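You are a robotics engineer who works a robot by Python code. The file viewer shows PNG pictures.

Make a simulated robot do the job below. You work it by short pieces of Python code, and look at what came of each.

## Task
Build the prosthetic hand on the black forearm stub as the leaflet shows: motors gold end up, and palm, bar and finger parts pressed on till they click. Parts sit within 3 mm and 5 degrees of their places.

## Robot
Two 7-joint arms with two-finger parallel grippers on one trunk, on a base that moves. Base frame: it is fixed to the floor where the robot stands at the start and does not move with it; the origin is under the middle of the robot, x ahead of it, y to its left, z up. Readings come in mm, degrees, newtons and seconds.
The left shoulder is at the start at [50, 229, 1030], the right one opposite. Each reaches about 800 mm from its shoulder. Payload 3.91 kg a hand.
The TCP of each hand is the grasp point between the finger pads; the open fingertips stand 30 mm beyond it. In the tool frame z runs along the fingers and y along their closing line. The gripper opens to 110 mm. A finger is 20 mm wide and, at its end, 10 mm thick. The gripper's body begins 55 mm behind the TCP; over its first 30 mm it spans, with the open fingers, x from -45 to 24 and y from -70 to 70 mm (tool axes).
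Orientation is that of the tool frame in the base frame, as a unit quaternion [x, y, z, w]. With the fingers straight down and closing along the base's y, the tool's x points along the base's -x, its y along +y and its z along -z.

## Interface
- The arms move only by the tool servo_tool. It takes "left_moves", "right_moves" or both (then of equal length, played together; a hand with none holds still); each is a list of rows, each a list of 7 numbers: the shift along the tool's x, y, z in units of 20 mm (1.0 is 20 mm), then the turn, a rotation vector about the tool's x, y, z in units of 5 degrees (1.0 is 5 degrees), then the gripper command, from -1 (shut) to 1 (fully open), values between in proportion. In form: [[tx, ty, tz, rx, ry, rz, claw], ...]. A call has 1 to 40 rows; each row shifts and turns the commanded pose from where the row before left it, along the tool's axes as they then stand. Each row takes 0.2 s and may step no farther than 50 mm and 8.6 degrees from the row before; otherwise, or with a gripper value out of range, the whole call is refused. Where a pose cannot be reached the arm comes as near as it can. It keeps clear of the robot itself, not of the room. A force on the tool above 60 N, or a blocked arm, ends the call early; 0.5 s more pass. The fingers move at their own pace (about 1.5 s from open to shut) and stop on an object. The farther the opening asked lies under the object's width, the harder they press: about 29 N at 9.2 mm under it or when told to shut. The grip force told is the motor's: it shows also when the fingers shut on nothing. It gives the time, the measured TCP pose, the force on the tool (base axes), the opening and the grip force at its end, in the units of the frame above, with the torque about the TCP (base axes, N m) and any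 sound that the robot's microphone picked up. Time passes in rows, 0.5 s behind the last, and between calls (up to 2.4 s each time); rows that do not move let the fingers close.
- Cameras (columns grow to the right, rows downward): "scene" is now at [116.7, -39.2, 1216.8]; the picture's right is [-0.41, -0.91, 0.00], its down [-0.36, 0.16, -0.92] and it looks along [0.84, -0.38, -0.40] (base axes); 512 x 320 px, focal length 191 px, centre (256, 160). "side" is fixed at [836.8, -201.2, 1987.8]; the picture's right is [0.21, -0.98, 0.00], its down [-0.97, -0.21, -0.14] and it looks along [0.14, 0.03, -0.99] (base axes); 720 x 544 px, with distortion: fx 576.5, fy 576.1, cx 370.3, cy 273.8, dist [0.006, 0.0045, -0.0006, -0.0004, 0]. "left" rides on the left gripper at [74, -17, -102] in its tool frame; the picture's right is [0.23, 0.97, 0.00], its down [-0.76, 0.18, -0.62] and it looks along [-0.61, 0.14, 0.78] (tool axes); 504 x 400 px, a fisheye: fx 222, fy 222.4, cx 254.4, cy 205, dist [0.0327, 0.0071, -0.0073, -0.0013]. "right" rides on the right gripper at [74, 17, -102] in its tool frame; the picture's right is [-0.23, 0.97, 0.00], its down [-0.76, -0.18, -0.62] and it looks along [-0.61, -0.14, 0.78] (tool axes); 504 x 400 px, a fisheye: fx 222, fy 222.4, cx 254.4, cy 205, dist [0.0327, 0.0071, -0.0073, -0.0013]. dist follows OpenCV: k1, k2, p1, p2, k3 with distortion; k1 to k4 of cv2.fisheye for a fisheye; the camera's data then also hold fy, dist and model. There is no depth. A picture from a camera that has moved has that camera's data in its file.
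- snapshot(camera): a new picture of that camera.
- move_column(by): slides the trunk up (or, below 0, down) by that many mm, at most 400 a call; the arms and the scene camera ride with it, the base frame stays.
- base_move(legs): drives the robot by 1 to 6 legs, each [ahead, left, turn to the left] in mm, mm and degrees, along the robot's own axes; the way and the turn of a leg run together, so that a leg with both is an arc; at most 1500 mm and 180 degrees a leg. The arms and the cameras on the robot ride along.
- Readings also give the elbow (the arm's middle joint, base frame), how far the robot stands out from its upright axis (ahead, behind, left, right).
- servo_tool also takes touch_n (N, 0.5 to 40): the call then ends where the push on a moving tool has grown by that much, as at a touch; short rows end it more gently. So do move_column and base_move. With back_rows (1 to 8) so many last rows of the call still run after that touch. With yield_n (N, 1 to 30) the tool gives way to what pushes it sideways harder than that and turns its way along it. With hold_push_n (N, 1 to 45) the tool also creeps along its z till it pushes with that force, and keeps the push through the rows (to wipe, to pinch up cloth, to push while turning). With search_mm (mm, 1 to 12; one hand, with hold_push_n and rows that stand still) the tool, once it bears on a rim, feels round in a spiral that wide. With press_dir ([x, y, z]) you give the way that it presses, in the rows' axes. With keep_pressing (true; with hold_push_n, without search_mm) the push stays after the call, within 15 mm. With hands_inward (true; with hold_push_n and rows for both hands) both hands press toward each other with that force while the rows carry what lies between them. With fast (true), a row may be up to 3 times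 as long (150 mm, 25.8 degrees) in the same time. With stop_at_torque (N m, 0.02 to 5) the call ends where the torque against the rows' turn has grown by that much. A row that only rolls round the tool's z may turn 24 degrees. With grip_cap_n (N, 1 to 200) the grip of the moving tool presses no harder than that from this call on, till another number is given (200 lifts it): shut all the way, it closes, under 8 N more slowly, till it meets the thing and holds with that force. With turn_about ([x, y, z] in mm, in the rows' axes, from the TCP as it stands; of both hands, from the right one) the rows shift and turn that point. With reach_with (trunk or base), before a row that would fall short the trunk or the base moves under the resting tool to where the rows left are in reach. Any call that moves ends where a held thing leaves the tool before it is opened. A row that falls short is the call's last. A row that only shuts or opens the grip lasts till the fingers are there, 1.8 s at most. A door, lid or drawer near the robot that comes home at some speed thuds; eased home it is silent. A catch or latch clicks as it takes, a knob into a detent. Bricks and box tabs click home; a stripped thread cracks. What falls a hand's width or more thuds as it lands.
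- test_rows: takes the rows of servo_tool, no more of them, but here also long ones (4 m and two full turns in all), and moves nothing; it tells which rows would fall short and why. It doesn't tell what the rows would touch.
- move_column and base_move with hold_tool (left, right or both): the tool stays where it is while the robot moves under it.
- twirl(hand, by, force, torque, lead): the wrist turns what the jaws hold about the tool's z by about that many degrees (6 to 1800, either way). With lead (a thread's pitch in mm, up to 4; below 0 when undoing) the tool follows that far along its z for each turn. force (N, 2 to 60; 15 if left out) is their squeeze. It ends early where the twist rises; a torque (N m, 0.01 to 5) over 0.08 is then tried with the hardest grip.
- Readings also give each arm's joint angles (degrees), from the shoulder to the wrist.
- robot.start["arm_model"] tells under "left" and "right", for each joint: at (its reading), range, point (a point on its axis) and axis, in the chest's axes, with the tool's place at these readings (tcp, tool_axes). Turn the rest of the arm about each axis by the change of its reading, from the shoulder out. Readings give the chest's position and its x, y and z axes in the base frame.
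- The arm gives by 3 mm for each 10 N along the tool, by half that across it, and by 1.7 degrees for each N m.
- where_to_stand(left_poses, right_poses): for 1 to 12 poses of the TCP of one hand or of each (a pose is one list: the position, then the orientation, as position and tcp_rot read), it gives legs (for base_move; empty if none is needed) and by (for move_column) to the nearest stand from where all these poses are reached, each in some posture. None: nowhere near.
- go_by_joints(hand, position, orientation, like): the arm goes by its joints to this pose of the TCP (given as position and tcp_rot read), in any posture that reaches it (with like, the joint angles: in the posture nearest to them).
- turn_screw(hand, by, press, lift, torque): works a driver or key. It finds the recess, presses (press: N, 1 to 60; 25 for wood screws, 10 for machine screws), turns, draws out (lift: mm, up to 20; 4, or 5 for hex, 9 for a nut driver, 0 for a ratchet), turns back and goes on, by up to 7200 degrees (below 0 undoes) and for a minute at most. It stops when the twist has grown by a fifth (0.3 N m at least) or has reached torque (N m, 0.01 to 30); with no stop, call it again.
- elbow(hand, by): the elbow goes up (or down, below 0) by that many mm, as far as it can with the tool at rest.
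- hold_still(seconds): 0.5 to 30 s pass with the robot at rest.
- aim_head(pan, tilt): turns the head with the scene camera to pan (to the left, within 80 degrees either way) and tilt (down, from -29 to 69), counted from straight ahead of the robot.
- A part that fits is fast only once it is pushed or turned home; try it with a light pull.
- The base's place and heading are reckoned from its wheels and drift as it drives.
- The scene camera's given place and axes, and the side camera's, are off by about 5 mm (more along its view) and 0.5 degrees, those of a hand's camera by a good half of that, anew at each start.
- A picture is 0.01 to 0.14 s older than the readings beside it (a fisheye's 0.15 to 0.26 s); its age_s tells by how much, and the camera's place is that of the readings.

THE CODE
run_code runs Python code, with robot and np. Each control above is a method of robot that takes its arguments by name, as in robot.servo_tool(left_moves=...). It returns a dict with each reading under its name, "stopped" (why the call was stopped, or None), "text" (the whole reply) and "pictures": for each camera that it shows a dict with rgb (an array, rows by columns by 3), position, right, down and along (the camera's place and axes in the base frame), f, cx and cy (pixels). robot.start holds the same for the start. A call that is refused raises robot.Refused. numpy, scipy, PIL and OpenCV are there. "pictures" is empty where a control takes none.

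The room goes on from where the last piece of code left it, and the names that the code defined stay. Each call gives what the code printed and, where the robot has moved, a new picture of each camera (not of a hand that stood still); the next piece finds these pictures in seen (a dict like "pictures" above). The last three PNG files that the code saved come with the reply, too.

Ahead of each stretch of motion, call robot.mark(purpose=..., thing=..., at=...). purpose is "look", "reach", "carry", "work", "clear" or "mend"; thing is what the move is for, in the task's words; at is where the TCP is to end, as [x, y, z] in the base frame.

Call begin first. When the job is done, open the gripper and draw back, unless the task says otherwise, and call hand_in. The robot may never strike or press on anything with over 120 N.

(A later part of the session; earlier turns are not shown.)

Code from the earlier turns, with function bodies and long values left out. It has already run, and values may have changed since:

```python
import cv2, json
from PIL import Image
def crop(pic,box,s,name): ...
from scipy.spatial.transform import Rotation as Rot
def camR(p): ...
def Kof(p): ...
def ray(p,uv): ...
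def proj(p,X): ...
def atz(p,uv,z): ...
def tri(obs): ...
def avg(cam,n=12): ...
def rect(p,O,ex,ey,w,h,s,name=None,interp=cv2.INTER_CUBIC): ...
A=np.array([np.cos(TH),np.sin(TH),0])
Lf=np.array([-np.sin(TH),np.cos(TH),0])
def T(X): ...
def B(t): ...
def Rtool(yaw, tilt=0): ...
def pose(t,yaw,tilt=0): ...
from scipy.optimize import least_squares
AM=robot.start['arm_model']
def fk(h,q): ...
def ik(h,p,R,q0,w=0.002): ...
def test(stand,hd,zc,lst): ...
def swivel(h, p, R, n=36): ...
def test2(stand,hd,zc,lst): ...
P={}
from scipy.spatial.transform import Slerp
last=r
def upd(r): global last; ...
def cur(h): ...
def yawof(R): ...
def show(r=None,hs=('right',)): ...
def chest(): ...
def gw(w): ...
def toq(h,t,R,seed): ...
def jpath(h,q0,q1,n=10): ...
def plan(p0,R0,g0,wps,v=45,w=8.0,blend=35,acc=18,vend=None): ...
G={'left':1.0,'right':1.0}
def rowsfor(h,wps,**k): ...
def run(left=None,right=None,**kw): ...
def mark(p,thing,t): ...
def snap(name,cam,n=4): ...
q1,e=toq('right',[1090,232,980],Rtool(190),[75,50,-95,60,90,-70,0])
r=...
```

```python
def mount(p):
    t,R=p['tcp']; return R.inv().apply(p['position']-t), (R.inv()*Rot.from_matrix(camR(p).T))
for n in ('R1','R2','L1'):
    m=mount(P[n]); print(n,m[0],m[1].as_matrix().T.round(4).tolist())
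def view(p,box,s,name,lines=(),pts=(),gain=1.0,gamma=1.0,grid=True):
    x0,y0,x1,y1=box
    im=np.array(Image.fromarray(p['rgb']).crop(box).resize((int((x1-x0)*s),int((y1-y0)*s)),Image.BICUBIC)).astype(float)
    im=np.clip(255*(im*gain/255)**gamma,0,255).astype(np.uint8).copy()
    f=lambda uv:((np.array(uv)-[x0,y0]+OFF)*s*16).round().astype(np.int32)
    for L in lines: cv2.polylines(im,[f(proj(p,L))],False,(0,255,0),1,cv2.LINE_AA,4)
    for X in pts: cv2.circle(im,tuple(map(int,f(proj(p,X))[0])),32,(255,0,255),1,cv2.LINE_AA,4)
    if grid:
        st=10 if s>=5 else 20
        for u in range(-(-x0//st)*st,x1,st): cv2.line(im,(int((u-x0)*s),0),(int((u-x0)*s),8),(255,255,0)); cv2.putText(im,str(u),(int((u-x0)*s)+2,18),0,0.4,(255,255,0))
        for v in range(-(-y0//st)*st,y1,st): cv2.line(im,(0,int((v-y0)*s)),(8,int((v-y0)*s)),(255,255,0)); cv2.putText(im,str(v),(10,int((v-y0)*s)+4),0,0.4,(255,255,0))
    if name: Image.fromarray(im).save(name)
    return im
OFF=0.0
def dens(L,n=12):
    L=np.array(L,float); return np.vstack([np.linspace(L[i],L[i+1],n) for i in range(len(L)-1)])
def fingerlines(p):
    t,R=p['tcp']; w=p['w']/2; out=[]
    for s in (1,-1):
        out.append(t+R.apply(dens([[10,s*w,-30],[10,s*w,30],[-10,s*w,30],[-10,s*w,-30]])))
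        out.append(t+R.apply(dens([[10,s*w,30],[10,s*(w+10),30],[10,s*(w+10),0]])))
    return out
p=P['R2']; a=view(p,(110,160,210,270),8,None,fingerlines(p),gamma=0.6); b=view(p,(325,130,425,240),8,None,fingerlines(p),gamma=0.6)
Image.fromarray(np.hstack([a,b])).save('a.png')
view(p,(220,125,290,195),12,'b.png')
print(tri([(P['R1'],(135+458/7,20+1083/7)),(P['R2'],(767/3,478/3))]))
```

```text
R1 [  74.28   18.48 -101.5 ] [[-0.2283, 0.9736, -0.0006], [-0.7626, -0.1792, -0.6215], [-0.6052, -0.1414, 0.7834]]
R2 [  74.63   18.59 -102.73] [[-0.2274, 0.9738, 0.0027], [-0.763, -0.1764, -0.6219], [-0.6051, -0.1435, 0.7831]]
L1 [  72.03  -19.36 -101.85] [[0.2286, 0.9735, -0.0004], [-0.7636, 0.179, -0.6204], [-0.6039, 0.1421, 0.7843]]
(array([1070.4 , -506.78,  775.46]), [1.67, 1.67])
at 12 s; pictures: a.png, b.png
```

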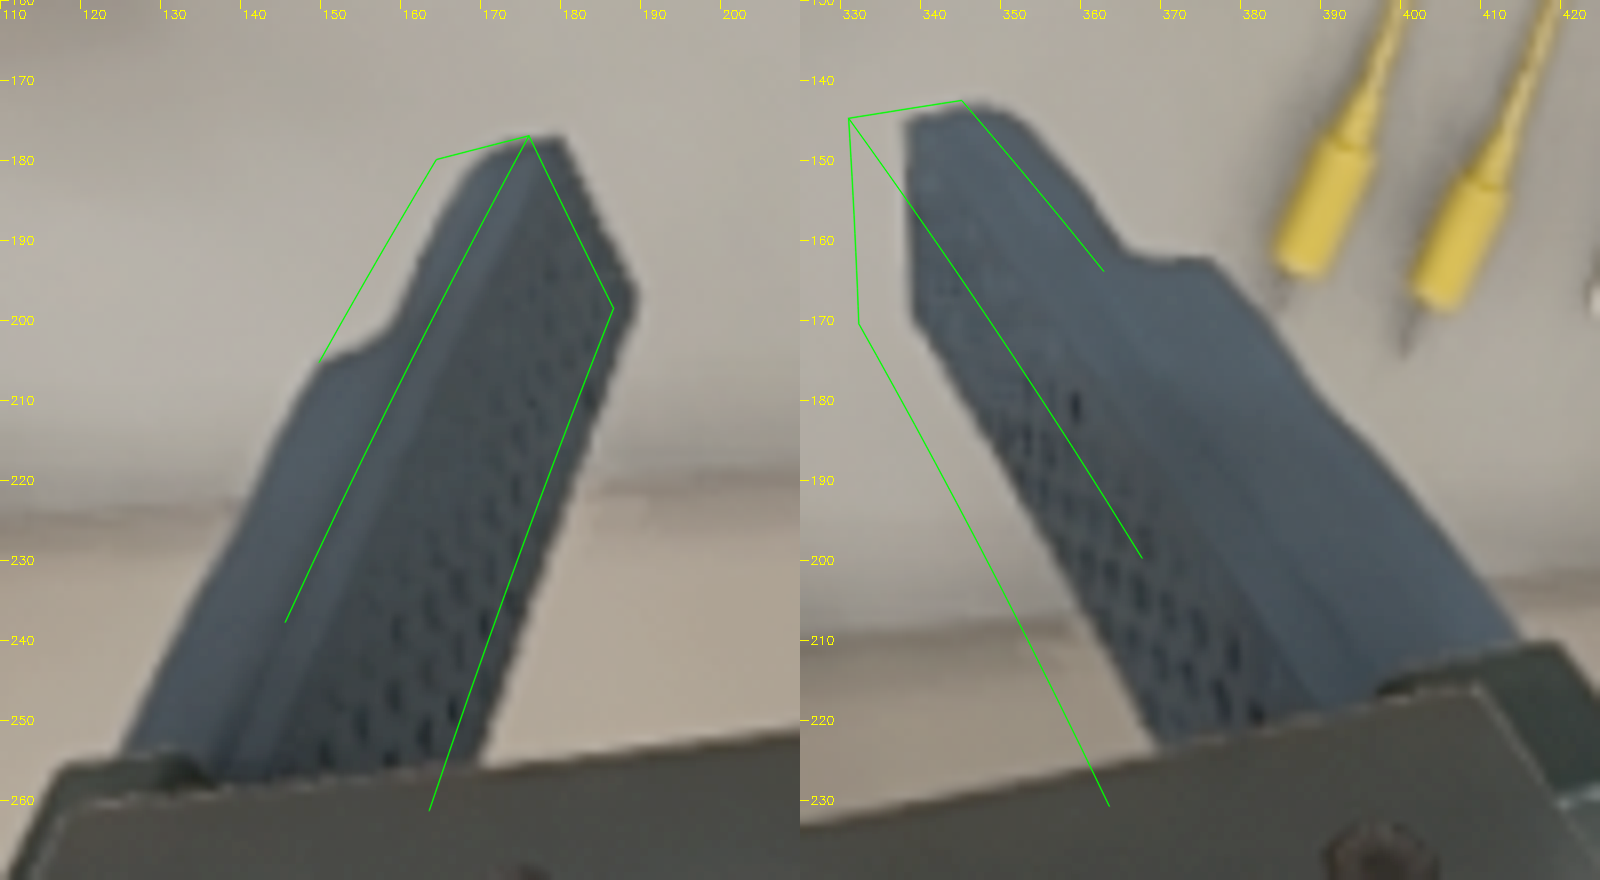

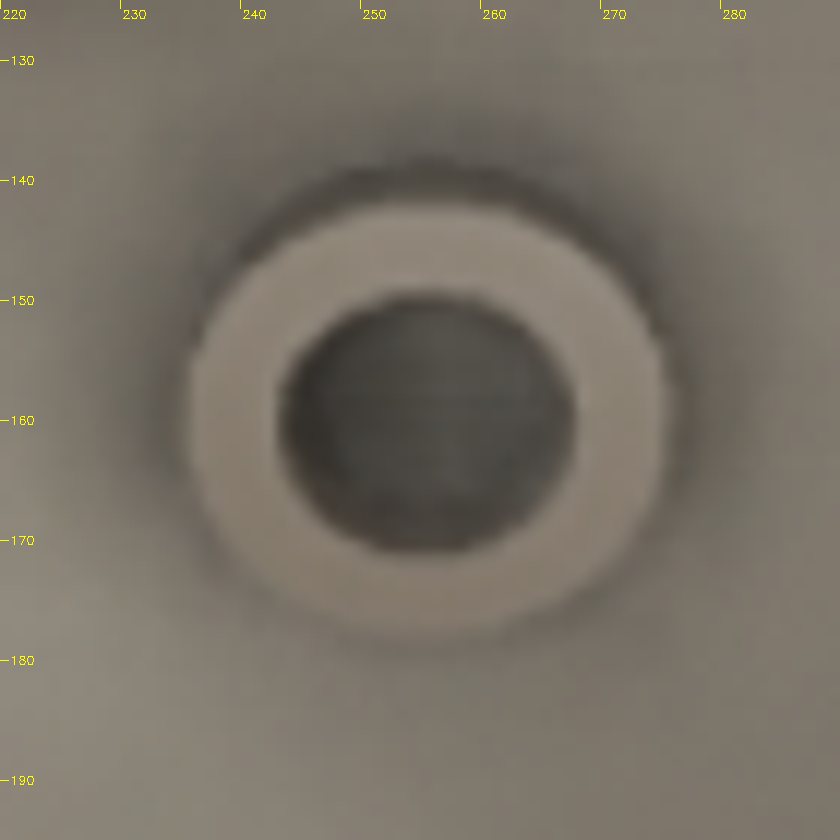

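```python
from scipy.ndimage import map_coordinates
NOM={h:(np.mean([mount(P[n])[0] for n in ns],0),Rot.concatenate([mount(P[n])[1] for n in ns]).mean()) for h,ns in (('right',['R1','R2']),('left',['L1']))}
DM={'right':np.zeros(6),'left':np.zeros(6)}; DP={}
def tcp_of(n,dp=None):
    p=P[n]; h=p['cam']; t,R=p['tcp']
    Rc=Rot.from_matrix(camR(p).T); R2=Rc*NOM[h][1].inv(); Rm=Rot.concatenate([R,R2]).mean()
    t2=p['position']-Rm.apply(NOM[h][0]); tm=(t+t2)/2
    d=DP.get(n,np.zeros(6)) if dp is None else dp
    return tm+d[:3], Rot.from_rotvec(np.radians(d[3:]))*Rm
def cam(n,dm=None,dp=None):
    p=dict(P[n]); h=p.get('cam')
    if h not in('left','right'): return p
    t,R=tcp_of(n,dp); d=DM[h] if dm is None else dm
    M=(R*Rot.from_rotvec(np.radians(d[3:]))*NOM[h][1]).as_matrix().T
    p.update(position=t+R.apply(NOM[h][0]+d[:3]),right=M[0],down=M[1],along=M[2],tcp=(t,R)); return p
def toolcam(h,dm=None):
    p=dict(P['R1' if h=='right' else 'L1']); d=DM[h] if dm is None else dm
    M=(Rot.from_rotvec(np.radians(d[3:]))*NOM[h][1]).as_matrix().T
    p.update(position=NOM[h][0]+d[:3],right=M[0],down=M[1],along=M[2]); return p
def samp(p,uv):
    uv=np.asarray(uv); im=p['rgb'].astype(float)
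    return np.stack([map_coordinates(im[...,c],[uv[...,1]-0.5,uv[...,0]-0.5],order=3,mode='nearest',prefilter=True) for c in range(3)],-1)
def circ(c,r,n=48,a0=0,a1=360):
    a=np.radians(np.linspace(a0,a1,n)); return np.array(c)+r*(np.cos(a)[:,None]*A+np.sin(a)[:,None]*Lf)
def fitcirc(p,uv,z,r,rng=2.5,a0=0,a1=360,it=3,fixr=False,sign=0):
    c=atz(p,uv,z)[0]
    for k in range(it):
        X=circ(c,r,48,a0,a1); U=proj(p,X); tg=np.gradient(U,axis=0); N=np.c_[tg[:,1],-tg[:,0]]; N/=np.linalg.norm(N,axis=1)[:,None]
        N*=np.sign(((U-proj(p,c))*N).sum(1))[:,None]
        s=np.arange(-rng,rng+.01,0.1); I=samp(p,U[:,None]+s[None,:,None]*N[:,None]); D=np.gradient(I,axis=1)
        g=np.linalg.norm(D,axis=2) if sign==0 else np.maximum(sign*D.sum(2),0)
        j=g.argmax(1); ok=(j>0)&(j<len(s)-1); w=np.minimum(g.max(1)/np.median(g.max(1)),1)*ok
        Q=atz(p,U+s[j][:,None]*N,z); sc=np.linalg.norm(c-p['position'])/p['f']
        f=lambda x:w*(np.hypot(Q[:,0]-x[0],Q[:,1]-x[1])-(r if fixr else x[2]))/sc
        rr=least_squares(f,[c[0],c[1],r],loss='cauchy',f_scale=0.3); c=np.array([*rr.x[:2],z]); r=r if fixr else rr.x[2]; rng=max(rng*0.7,1.2)
    return proj(p,c)[0],c,r,float(np.median(np.abs(rr.fun[ok])))
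def blob(p,uv,rad=3,sign=-1,ch=None):
    uv=np.array(uv,float)
    for k in range(4):
        g=np.mgrid[-rad:rad+.01:0.25,-rad:rad+.01:0.25].reshape(2,-1).T; g=g[np.hypot(*g.T)<=rad]
        I=samp(p,uv+g); I=sign*(I.mean(1) if ch is None else I@np.array(ch,float)); w=np.maximum(I-(np.median(I[np.hypot(*g.T)>rad*.8])+I.max())/2,0)
        uv=uv+(w[:,None]*g).sum(0)/w.sum()
    return uv
OBS=[]   # (picture, feature, uv, sigma px)
FOBS=[('right',[10,-55,30],(180.3,177.2),1.0),('right',[-10,-55,30],(189.8,196.8),1.0),('right',[10,55,30],(338.0,144.9),1.0),('right',[-10,55,30],(339.0,169.7),1.0)]
PRI={}; XF={}
def ba(verbose=True,sp=0.35,sr=0.1):
    names=sorted({o[0] for o in OBS}); feats=sorted({o[1] for o in OBS})
    for f in feats:
        if f not in XF:
            ob=[(cam(o[0]),o[2]) for o in OBS if o[1]==f]
            XF[f]=tri(ob)[0] if len(ob)>1 else atz(ob[0][0],ob[0][1],PRI[f][0])[0]
    x0=np.r_[DM['right'],DM['left'],np.ravel([DP.get(n,np.zeros(6)) for n in names]),np.ravel([XF[f] for f in feats])]
    by={n:[o for o in OBS if o[0]==n] for n in names}; fi={f:i for i,f in enumerate(feats)}
    def un(x): return {'right':x[:6],'left':x[6:12]},x[12:12+6*len(names)].reshape(-1,6),x[12+6*len(names):].reshape(-1,3)
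    def res(x,det=False):
        dm,dp,X=un(x); out=[]; D=[]
        for i,n in enumerate(names):
            c=cam(n,dm[P[n]['cam']],dp[i]); e=proj(c,X[[fi[o[1]] for o in by[n]]])-np.array([o[2] for o in by[n]])
            out.append((e/np.array([o[3] for o in by[n]])[:,None]).ravel()); D.append(e)
        Fe=[]
        for h in dm:
            fo=[o for o in FOBS if o[0]==h]
            if fo: e=proj(toolcam(h,dm[h]),[o[1] for o in fo])-np.array([o[2] for o in fo]); out.append((e/np.array([o[3] for o in fo])[:,None]).ravel()); Fe.append(e)
            out.append(dm[h]/[2.5,2.5,2.5,.35,.35,.35])
        out.append((dp/[sp,sp,sp,sr,sr,sr]).ravel())
        out.append([(X[fi[f],2]-z)/s for f,(z,s) in PRI.items() if f in fi])
        for grp in SAMEZ:
            ii=[fi[f] for f in grp if f in fi]
            if len(ii)>1: out.append((X[ii,2]-X[ii,2].mean())/0.15)
        return (D,Fe) if det else np.concatenate(out)
    rr=least_squares(res,x0,loss='soft_l1',f_scale=2.0,x_scale='jac',max_nfev=15)
    dm,dp,X=un(rr.x); DM.update(dm); DP.update(dict(zip(names,dp))); XF.update(dict(zip(feats,X)))
    D,Fe=res(rr.x,True); sd=np.sqrt(np.diag(np.linalg.pinv(rr.jac.T@rr.jac))); SD.update(dict(zip(feats,un(sd)[2])))
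    print('mount R',DM['right'],'+-',sd[:6],'\nmount L',DM['left'],'+-',sd[6:12])
    if verbose:
        for n,e in zip(names,D): print(n,len(e),'rms %.2f'%np.sqrt((e**2).mean()),'dp',DP[n],[(o[1],x.round(1).tolist()) for o,x in zip(by[n],e) if np.hypot(*x)>2.5*o[3]])
        print('fingers',[e.round(1).tolist() for e in Fe])
SAMEZ=[]; SD={}
def pf(*pre):
    for f in sorted(XF):
        if not pre or any(f.startswith(q) for q in pre): print(f,T(XF[f]),'+-',SD.get(f))
view(P['R2'],(80,0,250,140),8,'a.png'); view(P['R2'],(245,0,415,140),8,'b.png'); view(P['L1'],(40,0,220,140),8,'c.png')
```

```text
at 12 s; pictures: a.png, b.png, c.png
```

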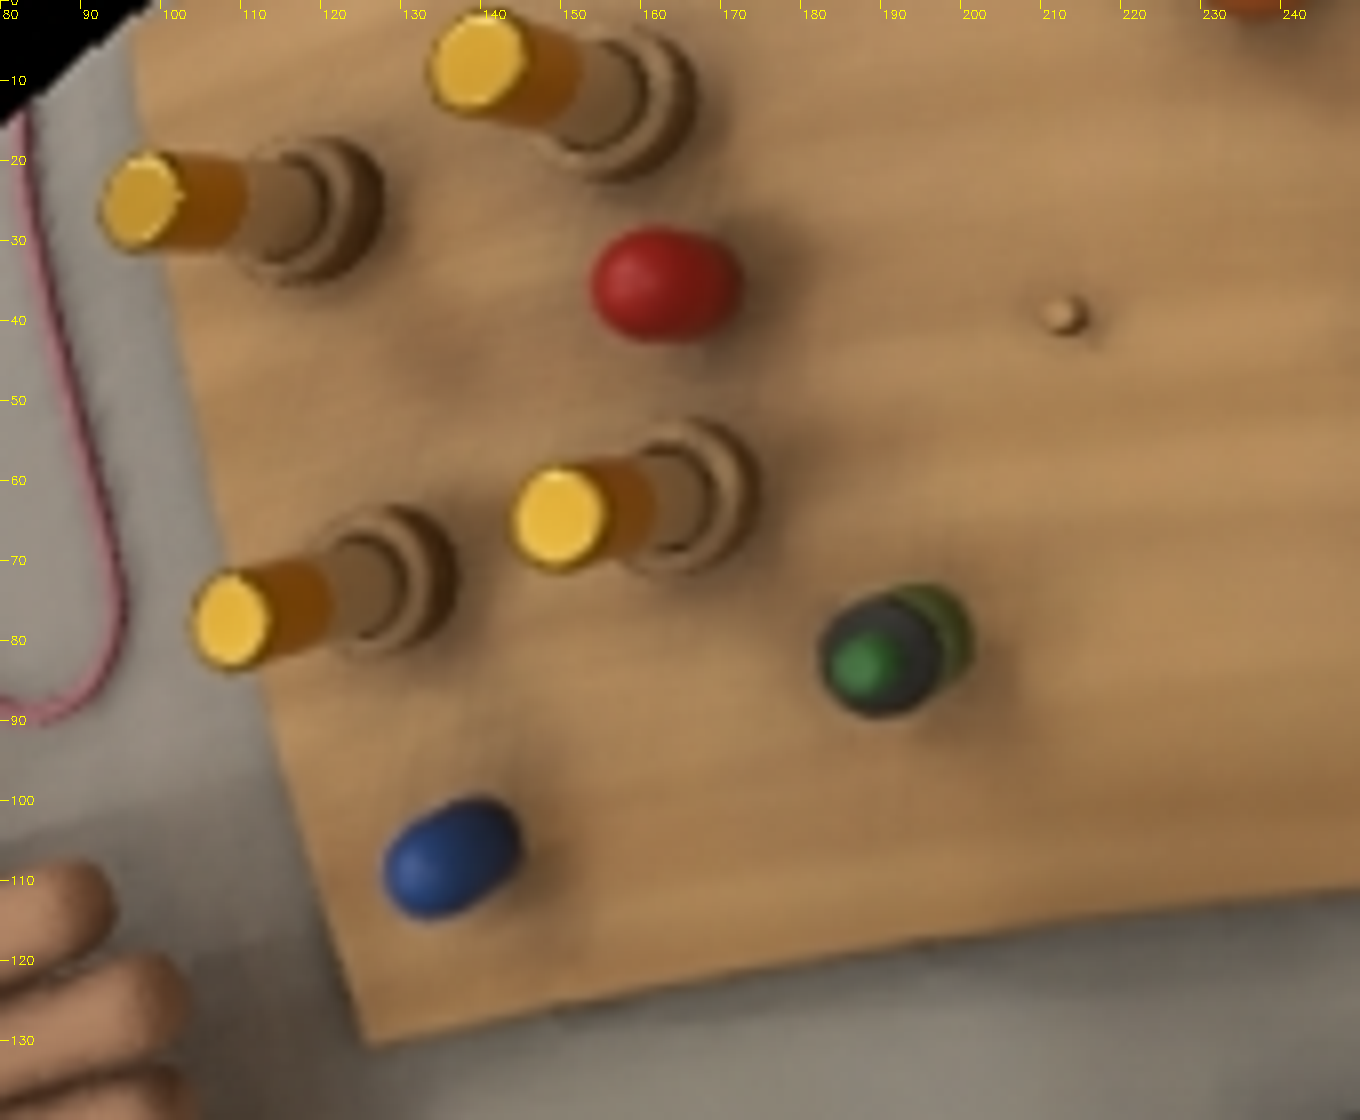

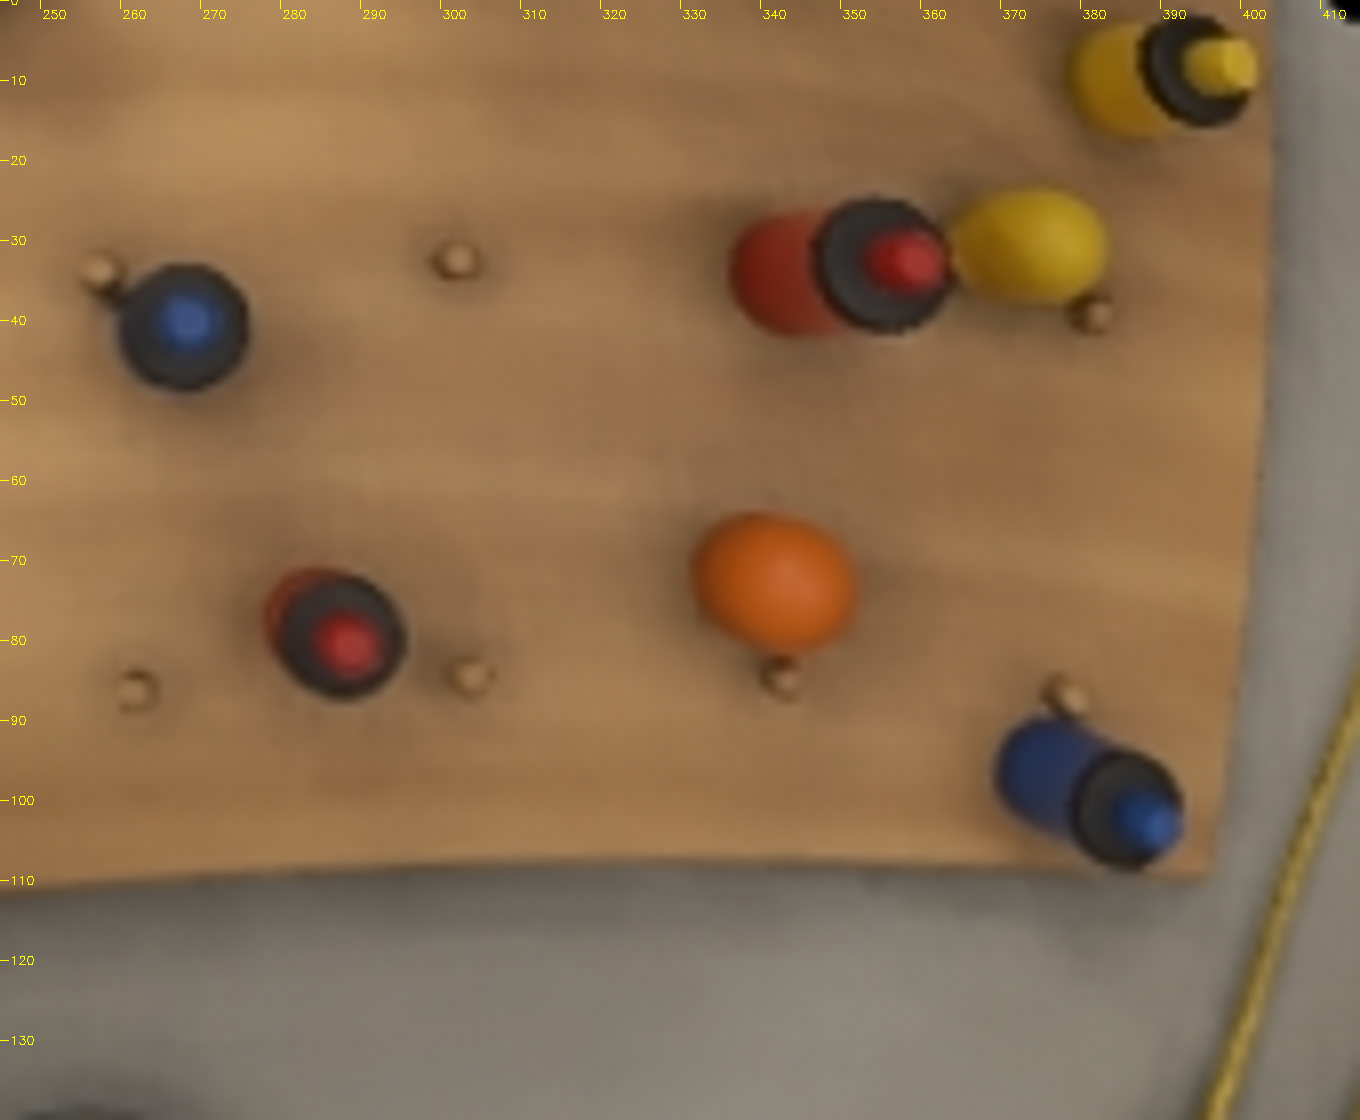

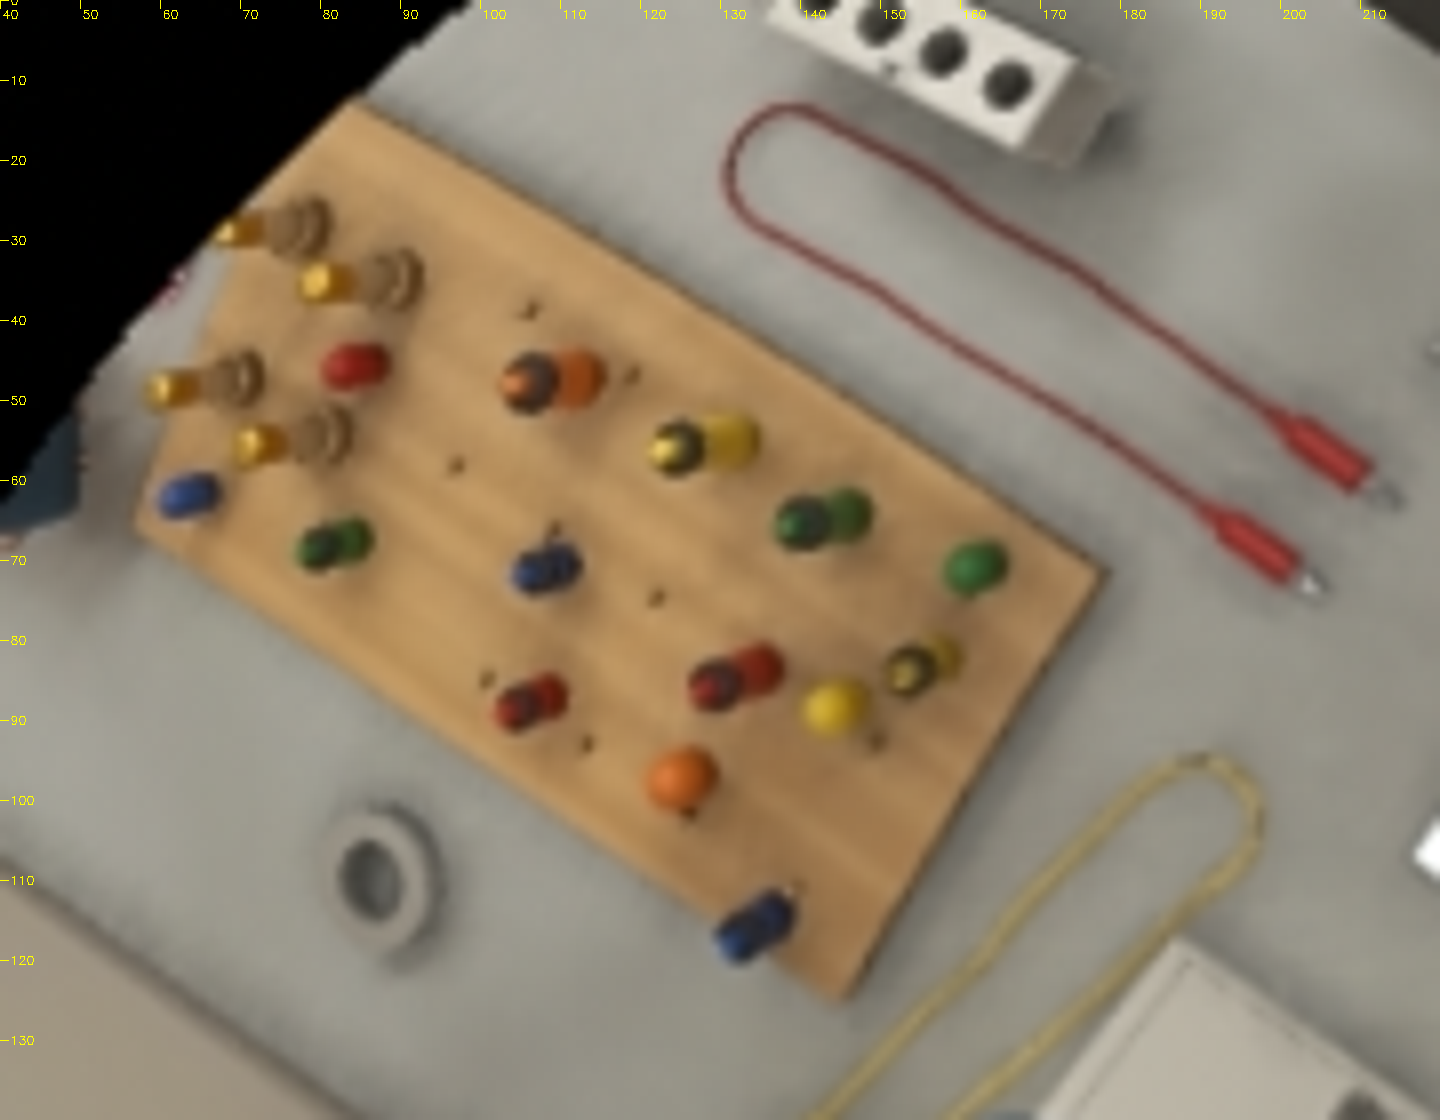

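```python
def add(n,org,s,d,sig=0.5):
    for f,uv in d.items():
        OBS[:]=[o for o in OBS if not(o[0]==n and o[1]==f)]
        OBS.append((n,f,np.array(org)+np.array(uv)/s,sig))
add('R2',(80,0),8,dict(mNL=(478,65),mNR=(141,203),mFL=(559,517),mFR=(231,620),bFR=(365,1047),g2=(880,657)),0.3)
add('R2',(245,0),8,dict(bFL=(1213,876),b2=(184,328),r2=(343,636),r1=(883,265),b1=(1127,808),y2=(1197,71)),0.3)
add('R2',(220,125),12,dict(ring=(428,419)),0.3)
add('R1',(135,20),7,dict(mNR=(93,546),mNL=(238,567),mFR=(83,722),mFL=(218,744),bNR=(84,381),bNL=(1141,606),bFL=(988,1048),bFR=(56,858),o1=(524,597),y1=(732,615),g1=(883,648),y2=(1017,750),r1=(834,817),b2=(579,766),r2=(603,891),g2=(320,812),b1=(904,1026),ring=(456,1088),ph1=(756,144),ph2=(838,159),ph3=(919,176),ph4=(999,193)),0.4)
add('L1',(40,0),8,dict(mNL=(315,283),mFL=(250,443),mFR=(162,389),bNR=(352,99),bNL=(1109,571),bFL=(845,1001),bFR=(133,525),o1=(530,383),y1=(678,449),g1=(803,524),y2=(910,671),r1=(716,686),r2=(520,706),g2=(321,549),b2=(537,571),b1=(742,936),ring=(371,880),ph4=(1008,85),ph3=(943,53)),0.5)
PRI.update(ph1=(868,50),ph2=(868,50),ph3=(868,50),ph4=(868,50))
SAMEZ[:]=[['mNL','mNR','mFL','mFR'],['bNR','bNL','bFL','bFR'],['ph1','ph2','ph3','ph4']]
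ba(); pf()
p=cam('L1'); a=view(p,(100,125,200,235),8,None,fingerlines(p),gamma=0.6); b=view(p,(310,160,410,270),8,None,fingerlines(p),gamma=0.6)
Image.fromarray(np.hstack([a,b])).save('a.png')
p=cam('R2'); a=view(p,(110,160,210,270),8,None,fingerlines(p),gamma=0.6); b=view(p,(325,130,425,240),8,None,fingerlines(p),gamma=0.6)
Image.fromarray(np.hstack([a,b])).save('b.png')
a=view(P['L1'],(210,65,340,155),8,None); b=view(P['R1'],(335,70,465,160),8,None)
Image.fromarray(np.vstack([a,b])).save('c.png')
```

```text
mount R [ 0.32 -0.3   0.04  0.05 -0.02 -0.03] +- [1.04 1.27 1.56 0.19 0.2  0.2 ] 
mount L [ 0.16  0.61 -0.43 -0.03  0.02  0.03] +- [2.03 2.06 2.11 0.2  0.23 0.22]
L1 19 rms 0.92 dp [-0.01  0.1   0.06  0.02  0.02 -0.02] [('bNR', [-5.1, -1.5])]
R1 22 rms 0.38 dp [ 0.44 -0.26  0.81 -0.13 -0.14  0.03] [('bNR', [-1.2, 1.3])]
R2 13 rms 0.13 dp [-0.41  0.38 -0.72  0.09  0.05  0.06] []
fingers [[[-4.2, 0.2], [-3.1, 2.3], [-6.4, 0.3], [-6.1, 1.2]]]
b1 [1063.12  379.37  839.97] +- [1.65 1.44 2.57]
b2 [999.72 248.5  826.93] +- [1.24 1.33 2.87]
bFL [1080.31  417.71  808.71] +- [1.9  1.55 2.68]
bFR [1079.25   50.17  808.46] +- [1.4  2.3  2.68]
bNL [901.04 416.68 808.12] +- [1.74 1.59 2.69]
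bNR [902.88  51.52 808.42] +- [2.47 3.19 2.69]
g1 [929.27 334.52 850.36] +- [1.62 1.67 4.19]
g2 [1032.94  162.08  831.15] +- [1.22 1.6  3.29]
mFL [1004.36  131.15  854.17] +- [1.18 1.44 2.25]
mFR [1004.     80.71  854.23] +- [1.28 1.62 2.25]
mNL [944.2  131.9  854.22] +- [1.29 1.43 2.25]
mNR [943.63  80.96 854.19] +- [1.42 1.59 2.25]
o1 [939.52 223.26 847.11] +- [1.43 2.22 4.76]
ph1 [792.02 262.53 881.26] +- [1.5  1.6  3.36]
ph2 [790.88 284.14 881.26] +- [1.51 1.58 3.36]
ph3 [789.86 305.86 881.26] +- [1.44 1.54 3.36]
ph4 [788.37 327.23 881.26] +- [1.46 1.54 3.36]
r1 [991.11 334.66 845.69] +- [1.34 1.4  2.47]
r2 [1041.97  265.84  832.16] +- [1.33 1.32 3.04]
ring [1145.1   222.49  813.47] +- [2.08 2.02 4.44]
y1 [929.03 287.3  855.86] +- [1.5  1.81 4.27]
y2 [955.23 386.69 836.44] +- [1.46 1.49 2.41]
at 12 s; pictures: a.png, b.png, c.png
```

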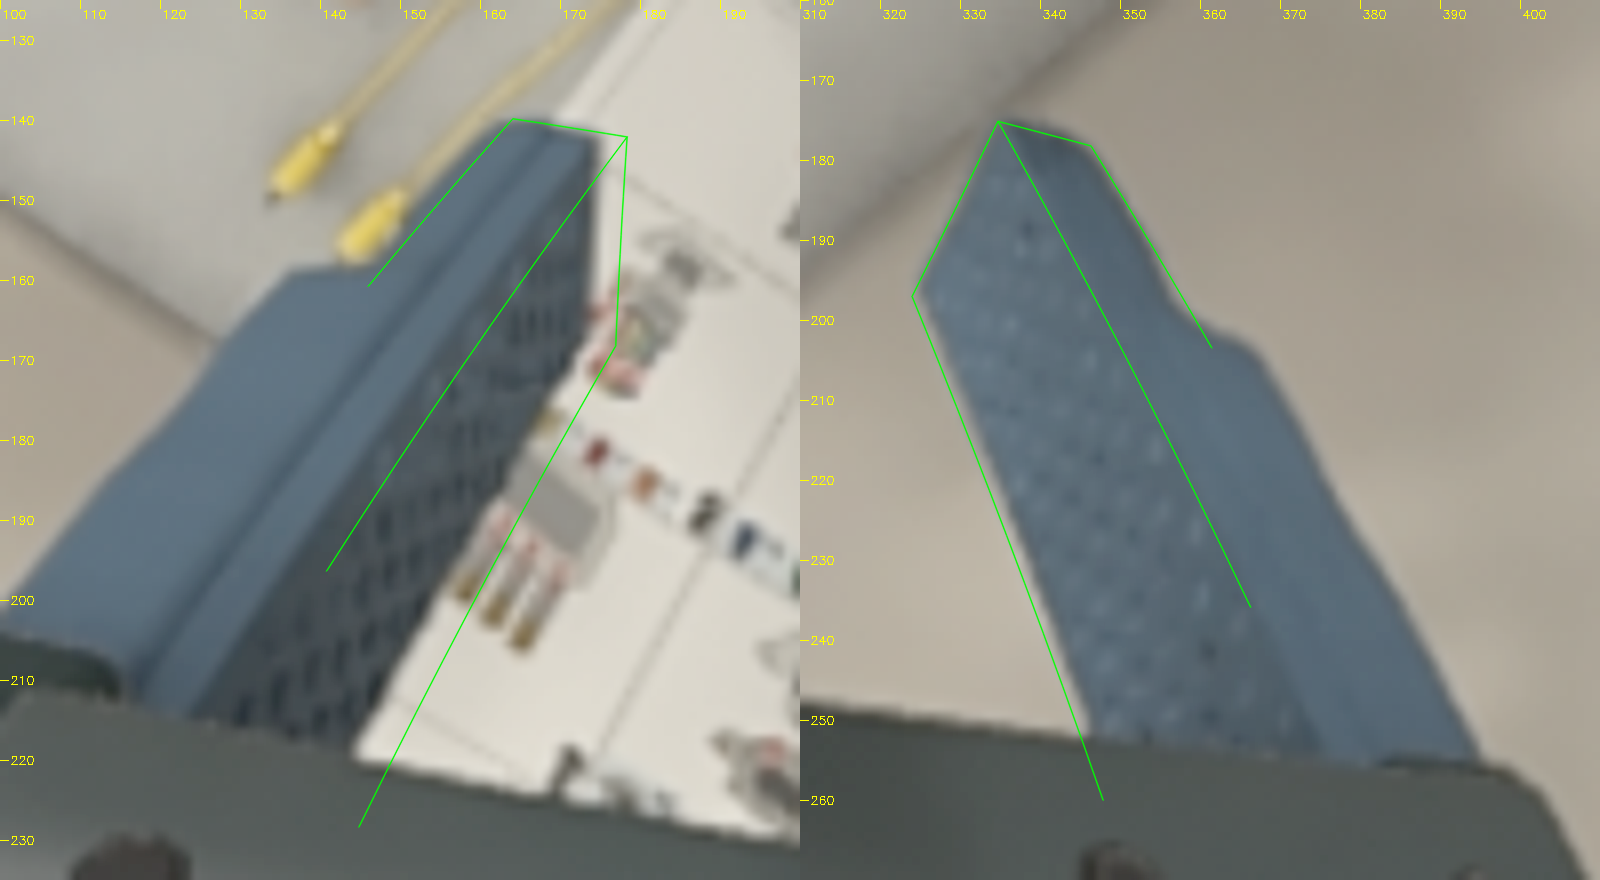

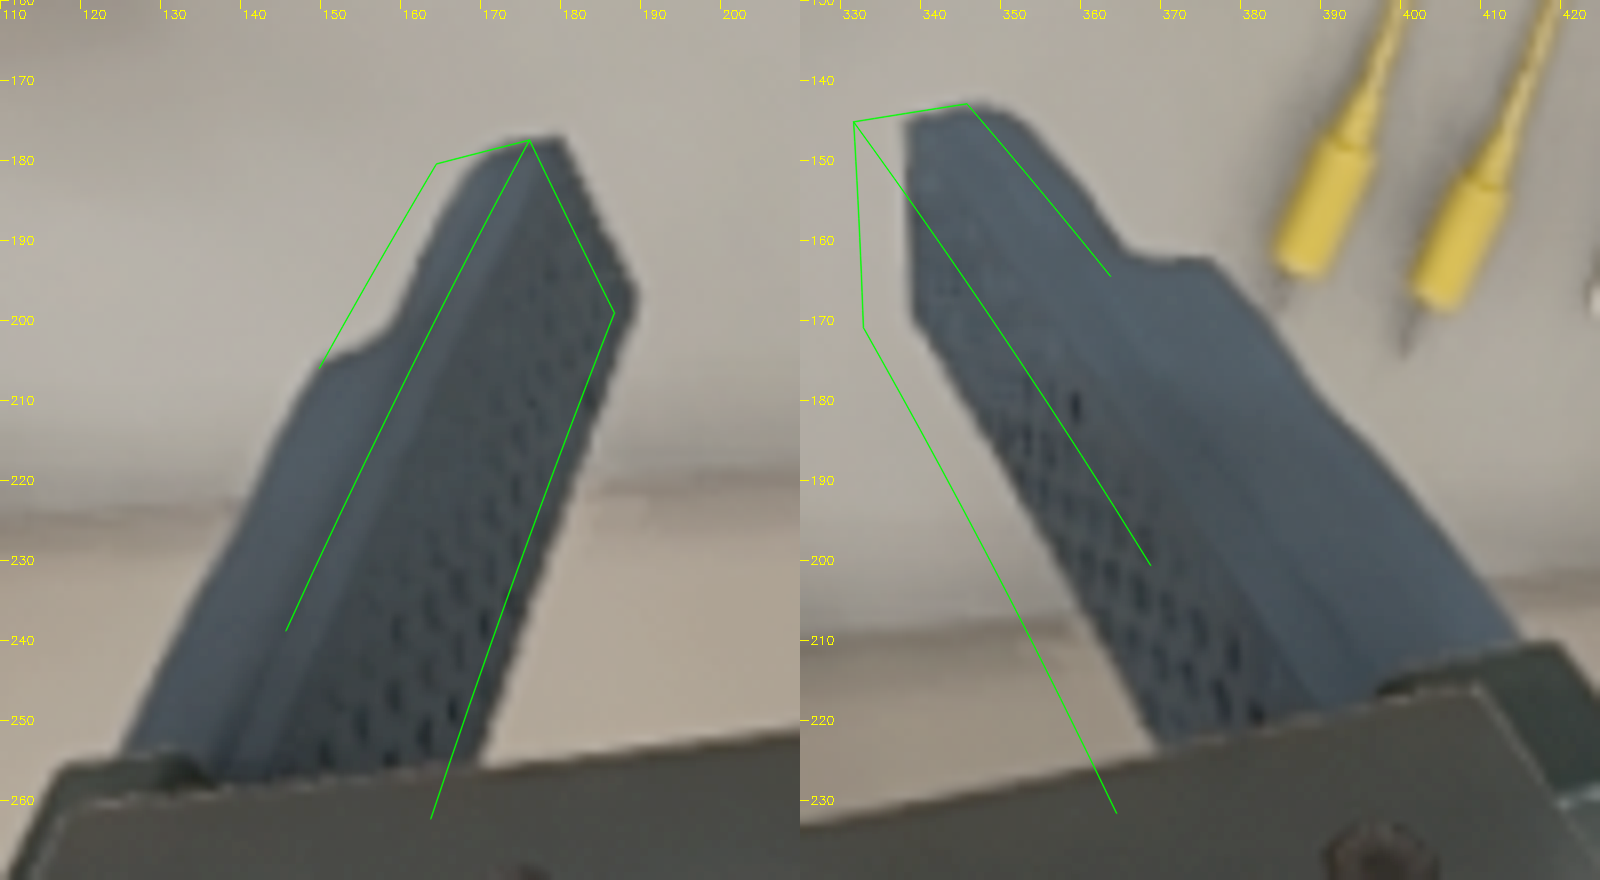

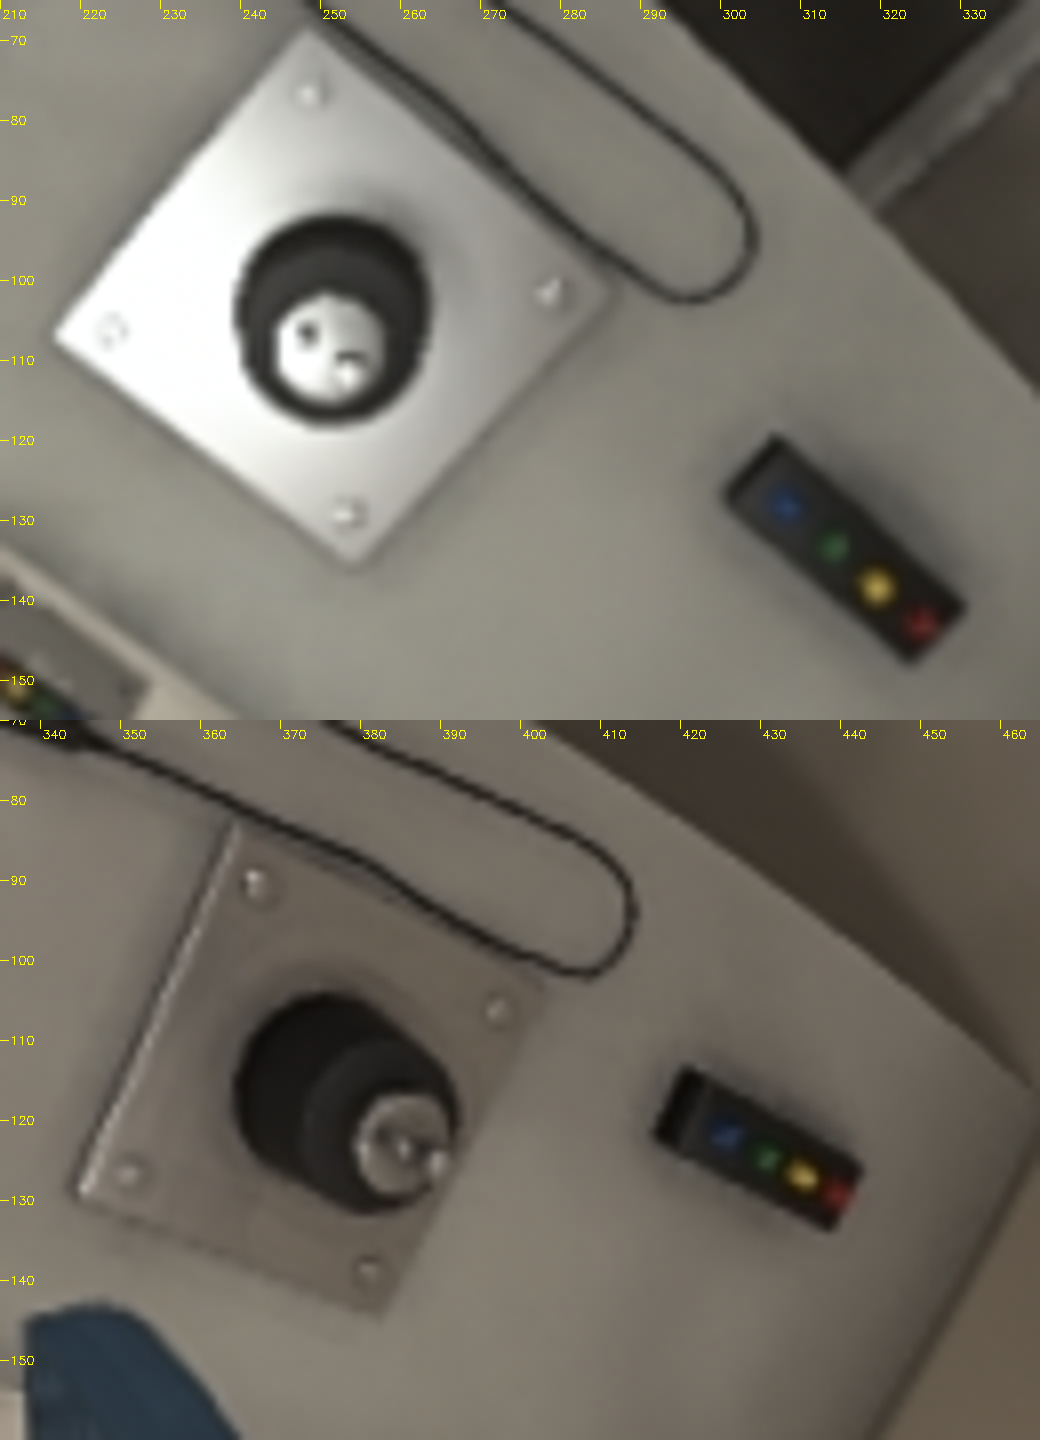

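```python
FP=np.zeros(3)
def gn(res,x,it=6,eps=1e-3,k=2.5):
    for i in range(it):
        r0=res(x); J=np.stack([(res(x+eps*e)-r0)/eps for e in np.eye(len(x))],1)
        w=1/np.sqrt(np.maximum(1,np.abs(r0)/k)) if i>0 else np.ones(len(r0))
        Jw=J*w[:,None]; H=Jw.T@Jw+1e-6*np.eye(len(x)); dx=-np.linalg.solve(H,Jw.T@(r0*w)); x=x+dx
        if np.abs(dx).max()<0.02 and i>0: break
    return x,np.sqrt(np.diag(np.linalg.inv(H)))
def fpt(X,fp): X=np.array(X,float); return X+np.c_[np.sign(X[:,0])*fp[0],np.sign(X[:,1])*fp[1],np.full(len(X),fp[2])]
def ba(verbose=True,sp=0.35,sr=0.1):
    global FP
    names=sorted({o[0] for o in OBS}); feats=sorted({o[1] for o in OBS})
    for f in feats:
        if f not in XF:
            ob=[(cam(o[0]),o[2]) for o in OBS if o[1]==f]
            XF[f]=tri(ob)[0] if f not in PRI else atz(ob[0][0],ob[0][1],PRI[f][0])[0]
    x0=np.r_[DM['right'],DM['left'],FP,np.ravel([DP.get(n,np.zeros(6)) for n in names]),np.ravel([XF[f] for f in feats])]
    by={n:[o for o in OBS if o[0]==n] for n in names}; fi={f:i for i,f in enumerate(feats)}
    pre={n:([fi[o[1]] for o in by[n]],np.array([o[2] for o in by[n]]),np.array([o[3] for o in by[n]])[:,None]) for n in names}
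    cache={}
    def cc(n,dm,dp):
        k=(n,dm.tobytes(),dp.tobytes())
        if k not in cache: cache[k]=cam(n,dm,dp) if n in P else toolcam(n,dm)
        return cache[k]
    def un(x): return {'right':x[:6],'left':x[6:12]},x[12:15],x[15:15+6*len(names)].reshape(-1,6),x[15+6*len(names):].reshape(-1,3)
    def res(x,det=False):
        dm,fp,dp,X=un(x); out=[]; D=[]
        for i,n in enumerate(names):
            c=cc(n,dm[P[n]['cam']],dp[i]); e=proj(c,X[pre[n][0]])-pre[n][1]; out.append((e/pre[n][2]).ravel()); D.append(e)
        Fe=[]
        for h in dm:
            fo=[o for o in FOBS if o[0]==h]
            if fo: e=proj(cc(h,dm[h],fp*0),fpt([o[1] for o in fo],fp))-np.array([o[2] for o in fo]); out.append((e/np.array([o[3] for o in fo])[:,None]).ravel()); Fe.append(e)
            out.append(dm[h]/[2.5,2.5,2.5,.35,.35,.35])
        out.append(fp/[0.7,1.5,0.7]); out.append((dp/[sp,sp,sp,sr,sr,sr]).ravel())
        out.append([(X[fi[f],2]-z)/s for f,(z,s) in PRI.items() if f in fi])
        for grp in SAMEZ:
            ii=[fi[f] for f in grp if f in fi]
            if len(ii)>1: out.append((X[ii,2]-X[ii,2].mean())/0.15)
        return (D,Fe) if det else np.concatenate(out)
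    x,sd=gn(res,x0)
    dm,FP,dp,X=un(x); DM.update(dm); DP.update(dict(zip(names,dp))); XF.update(dict(zip(feats,X)))
    D,Fe=res(x,True); SD.update(dict(zip(feats,un(sd)[3])))
    print('mount R',DM['right'],'+-',sd[:6],'\nmount L',DM['left'],'+-',sd[6:12],'FP',FP)
    for n,e in zip(names,D):
        if verbose is True or (verbose and n in verbose): print(n,len(e),'rms %.2f'%np.sqrt((e**2).mean()),'dp',DP[n],[(o[1],x.round(1).tolist()) for o,x in zip(by[n],e) if np.hypot(*x)>2.5*o[3]])
    if verbose is True: print('fingers',[e.round(1).tolist() for e in Fe])
OBS[:]=[o for o in OBS if not(o[0]=='L1' and o[1]=='bNR')]
FOBS=[('right',[10,-55,30],(180.3,177.2),.5),('right',[-10,-55,30],(189.8,196.8),.5),('right',[10,55,30],(338.0,144.9),.5),('right',[-10,55,30],(339.0,169.7),.5),
('left',[10,-55,30],(174.7,142.3),.5),('left',[-10,-55,30],(173.8,167.5),.5),('left',[10,55,30],(335,175.2),.5),('left',[-10,55,30],(324.7,196),.5)]
add('L1',(210,65),8,dict(sNR=(312,94),sNL=(553,292),sFL=(349,515),sFR=(111,331),neck=(330,348),kb=(787,505),kg=(834,547),ky=(877,587),kr=(921,626)),0.4)
add('R1',(335,70-90),8,dict(sNR=(257,885),sNL=(499,1011),sFL=(370,1272),sFR=(130,1175),neck=(404,1146),kb=(728,1135),kg=(767,1158),ky=(803,1177),kr=(838,1196)),0.5)
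SAMEZ+= [['sNR','sNL','sFL','sFR'],['kb','kg','ky','kr']]
ba(); pf()
```

```text
mount R [ 1.89 -3.41 -0.79  0.28 -0.36 -0.11] +- [0.94 0.49 1.41 0.15 0.16 0.13] 
mount L [ 0.58  3.1  -0.14  0.35 -0.18  0.39] +- [0.91 0.53 1.41 0.13 0.18 0.13] FP [-0.45  1.26  0.08]
L1 27 rms 0.16 dp [ 0.03 -0.13  0.02 -0.08 -0.01  0.01] []
R1 31 rms 0.20 dp [-0.   -0.03  0.2  -0.06 -0.01 -0.02] []
R2 13 rms 0.08 dp [-0.03  0.15 -0.22  0.06 -0.05  0.03] []
fingers [[[-0.2, -0.3], [0.2, 0.6], [0.1, 0.2], [-0.3, -0.3]], [[0.1, -0.1], [0.1, -0.4], [-0.0, 0.2], [0.1, 0.3]]]
b1 [1064.14  375.25  841.7 ] +- [1.34 0.92 2.24]
b2 [1001.03  244.46  829.47] +- [0.96 0.8  2.47]
bFL [1081.29  412.95  811.31] +- [1.46 1.01 2.22]
bFR [1080.59   46.53  811.33] +- [1.05 1.75 2.23]
bNL [902.98 413.05 811.3 ] +- [1.39 1.05 2.23]
bNR [901.56  51.04 811.31] +- [1.41 1.7  2.23]
g1 [932.84 330.67 846.13] +- [1.41 1.23 3.89]
g2 [1033.99  158.7   834.62] +- [0.93 1.18 2.96]
kb [805.49 761.57 823.34] +- [2.23 1.76 4.08]
kg [804.74 783.89 823.34] +- [2.31 1.87 4.08]
kr [802.53 827.04 823.34] +- [2.47 2.09 4.08]
ky [803.85 805.17 823.34] +- [2.39 1.97 4.08]
mFL [1005.45  128.29  857.84] +- [0.91 0.95 1.93]
mFR [1005.09   78.02  857.86] +- [0.98 1.13 1.93]
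mNL [945.93 129.07 857.84] +- [1.02 0.88 1.92]
mNR [945.5   78.78 857.86] +- [1.13 1.04 1.92]
neck [856.99 611.1  864.03] +- [1.87 1.1  3.91]
o1 [943.1  218.03 842.91] +- [1.24 1.87 4.46]
ph1 [793.93 257.95 873.35] +- [1.23 1.05 2.82]
ph2 [792.76 279.92 873.35] +- [1.24 1.04 2.82]
ph3 [791.56 301.64 873.35] +- [1.16 0.95 2.82]
ph4 [790.07 323.41 873.35] +- [1.18 0.93 2.82]
r1 [992.24 330.56 846.94] +- [1.05 0.86 2.14]
r2 [1043.06  261.82  834.37] +- [1.05 0.81 2.63]
ring [1145.27  218.75  818.18] +- [1.78 1.66 4.02]
sFL [907.63 660.79 808.5 ] +- [2.05 1.22 3.25]
sFR [907.89 561.29 808.5 ] +- [1.77 1.1  3.25]
sNL [807.83 660.18 808.5 ] +- [1.85 1.27 3.25]
sNR [808.26 561.68 808.5 ] +- [1.63 1.07 3.25]
y1 [932.54 282.89 851.61] +- [1.31 1.4  4.  ]
y2 [956.48 382.62 836.98] +- [1.13 0.95 2.09]
at 12 s; pictures: none, as the robot has not moved
```

```python
def simrows(h,rows,q=None,pr=True,step=1):
    o,Rb=chest(); q=np.array(last[h+'_joint angles'] if q is None else q,float); p,R,_=fk(h,q); lo,hi=np.array(AM[h]['range']).T
    for i,row in enumerate(rows):
        p=p+R@np.array(row[:3])*20; R=R@Rot.from_rotvec(np.radians(np.array(row[3:6])*5)).as_matrix()
        for k in range(4):
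            def e(q): pp,RR,_=fk(h,q); return np.r_[pp-p,200*Rot.from_matrix(RR@R.T).as_rotvec()]
            e0=e(q); J=np.stack([(e(q+1e-3*d)-e0)/1e-3 for d in np.eye(7)],1); q=q-np.linalg.pinv(J)@e0
        if pr and (i%step==0 or i==len(rows)-1): print(i,T(Rb@p+o).round(),q.round(),'elb',T(Rb@fk(h,q)[2][3]+o).round(),'m',np.minimum(q-lo,hi-q).min().round())
    return q
lr=rowsfor('left',[([890,790,1020],Rtool(120),60)])
q=simrows('left',lr,step=2)
simrows('left',plan(B([890,790,1020]),Rtool(120),0,[([804,794,880],Rtool(92.6),50),([804,794,835],None,None)]),q,step=2)
rr=rowsfor('right',[([1145.3,218.8,880],Rtool(188),76)]); simrows('right',rr,step=2)
print(robot.test_rows(left_moves=lr)['text'],robot.test_rows(right_moves=rowsfor('right',[([1145.3,218.8,880],Rtool(188),76),([1145.3,218.8,830],None,None)]))['text'])
```

```text
0 [ 813.  591. 1271.] [ 110.    5.  -70.   75.  105. -115.   75.] elb [ 622.  782. 1329.] m -0.0
2 [ 824.  621. 1233.] [ 105.    9.  -71.   78.  101. -113.   59.] elb [ 619.  804. 1302.] m 2.0
4 [ 839.  658. 1187.] [  99.   13.  -73.   79.   96. -110.   38.] elb [ 612.  826. 1272.] m 5.0
6 [ 853.  694. 1141.] [  95.   16.  -76.   78.   91. -106.   16.] elb [ 605.  841. 1246.] m 9.0
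8 [ 867.  731. 1095.] [  91.   19.  -78.   74.   87. -102.   -7.] elb [ 598.  850. 1224.] m 13.0
10 [ 881.  767. 1050.] [ 87.  19. -80.  68.  84. -97. -29.] elb [ 595.  853. 1205.] m 18.0
12 [ 889.  788. 1024.] [ 85.  19. -82.  63.  83. -94. -43.] elb [ 596.  851. 1195.] m 21.0
13 [ 890.  790. 1020.] [ 85.  19. -82.  63.  83. -94. -44.] elb [ 597.  851. 1194.] m 21.0
0 [ 885.  790. 1012.] [ 84.  20. -82.  64.  83. -93. -45.] elb [ 592.  855. 1189.] m 22.0
2 [850. 792. 955.] [ 78.  27. -84.  75.  80. -88. -52.] elb [ 562.  877. 1161.] m 27.0
4 [809. 794. 886.] [ 72.  32. -88.  82.  76. -80. -63.] elb [ 531.  892. 1132.] m 35.0
6 [804. 794. 841.] [ 68.  31. -90.  79.  73. -75. -65.] elb [ 530.  885. 1113.] m 40.0
7 [804. 794. 836.] [ 67.  31. -90.  78.  73. -75. -65.] elb [ 530.  884. 1110.] m 40.0
0 [1094.  225.  967.] [ 81.  64. -88.  73.  88. -83.  29.] elb [ 842.   65. 1193.] m 32.0
2 [1122.  222.  918.] [ 76.  57. -89.  59.  89. -78.  21.] elb [ 858.   97. 1173.] m 37.0
4 [1142.  219.  883.] [ 73.  50. -88.  45.  90. -74.  14.] elb [ 868.  129. 1155.] m 41.0
5 [1145.  219.  879.] [ 73.  49. -88.  43.  91. -74.  13.] elb [ 869.  134. 1152.] m 41.0
every row is in reach every row is in reach
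at 12 s; pictures: scene, side
```

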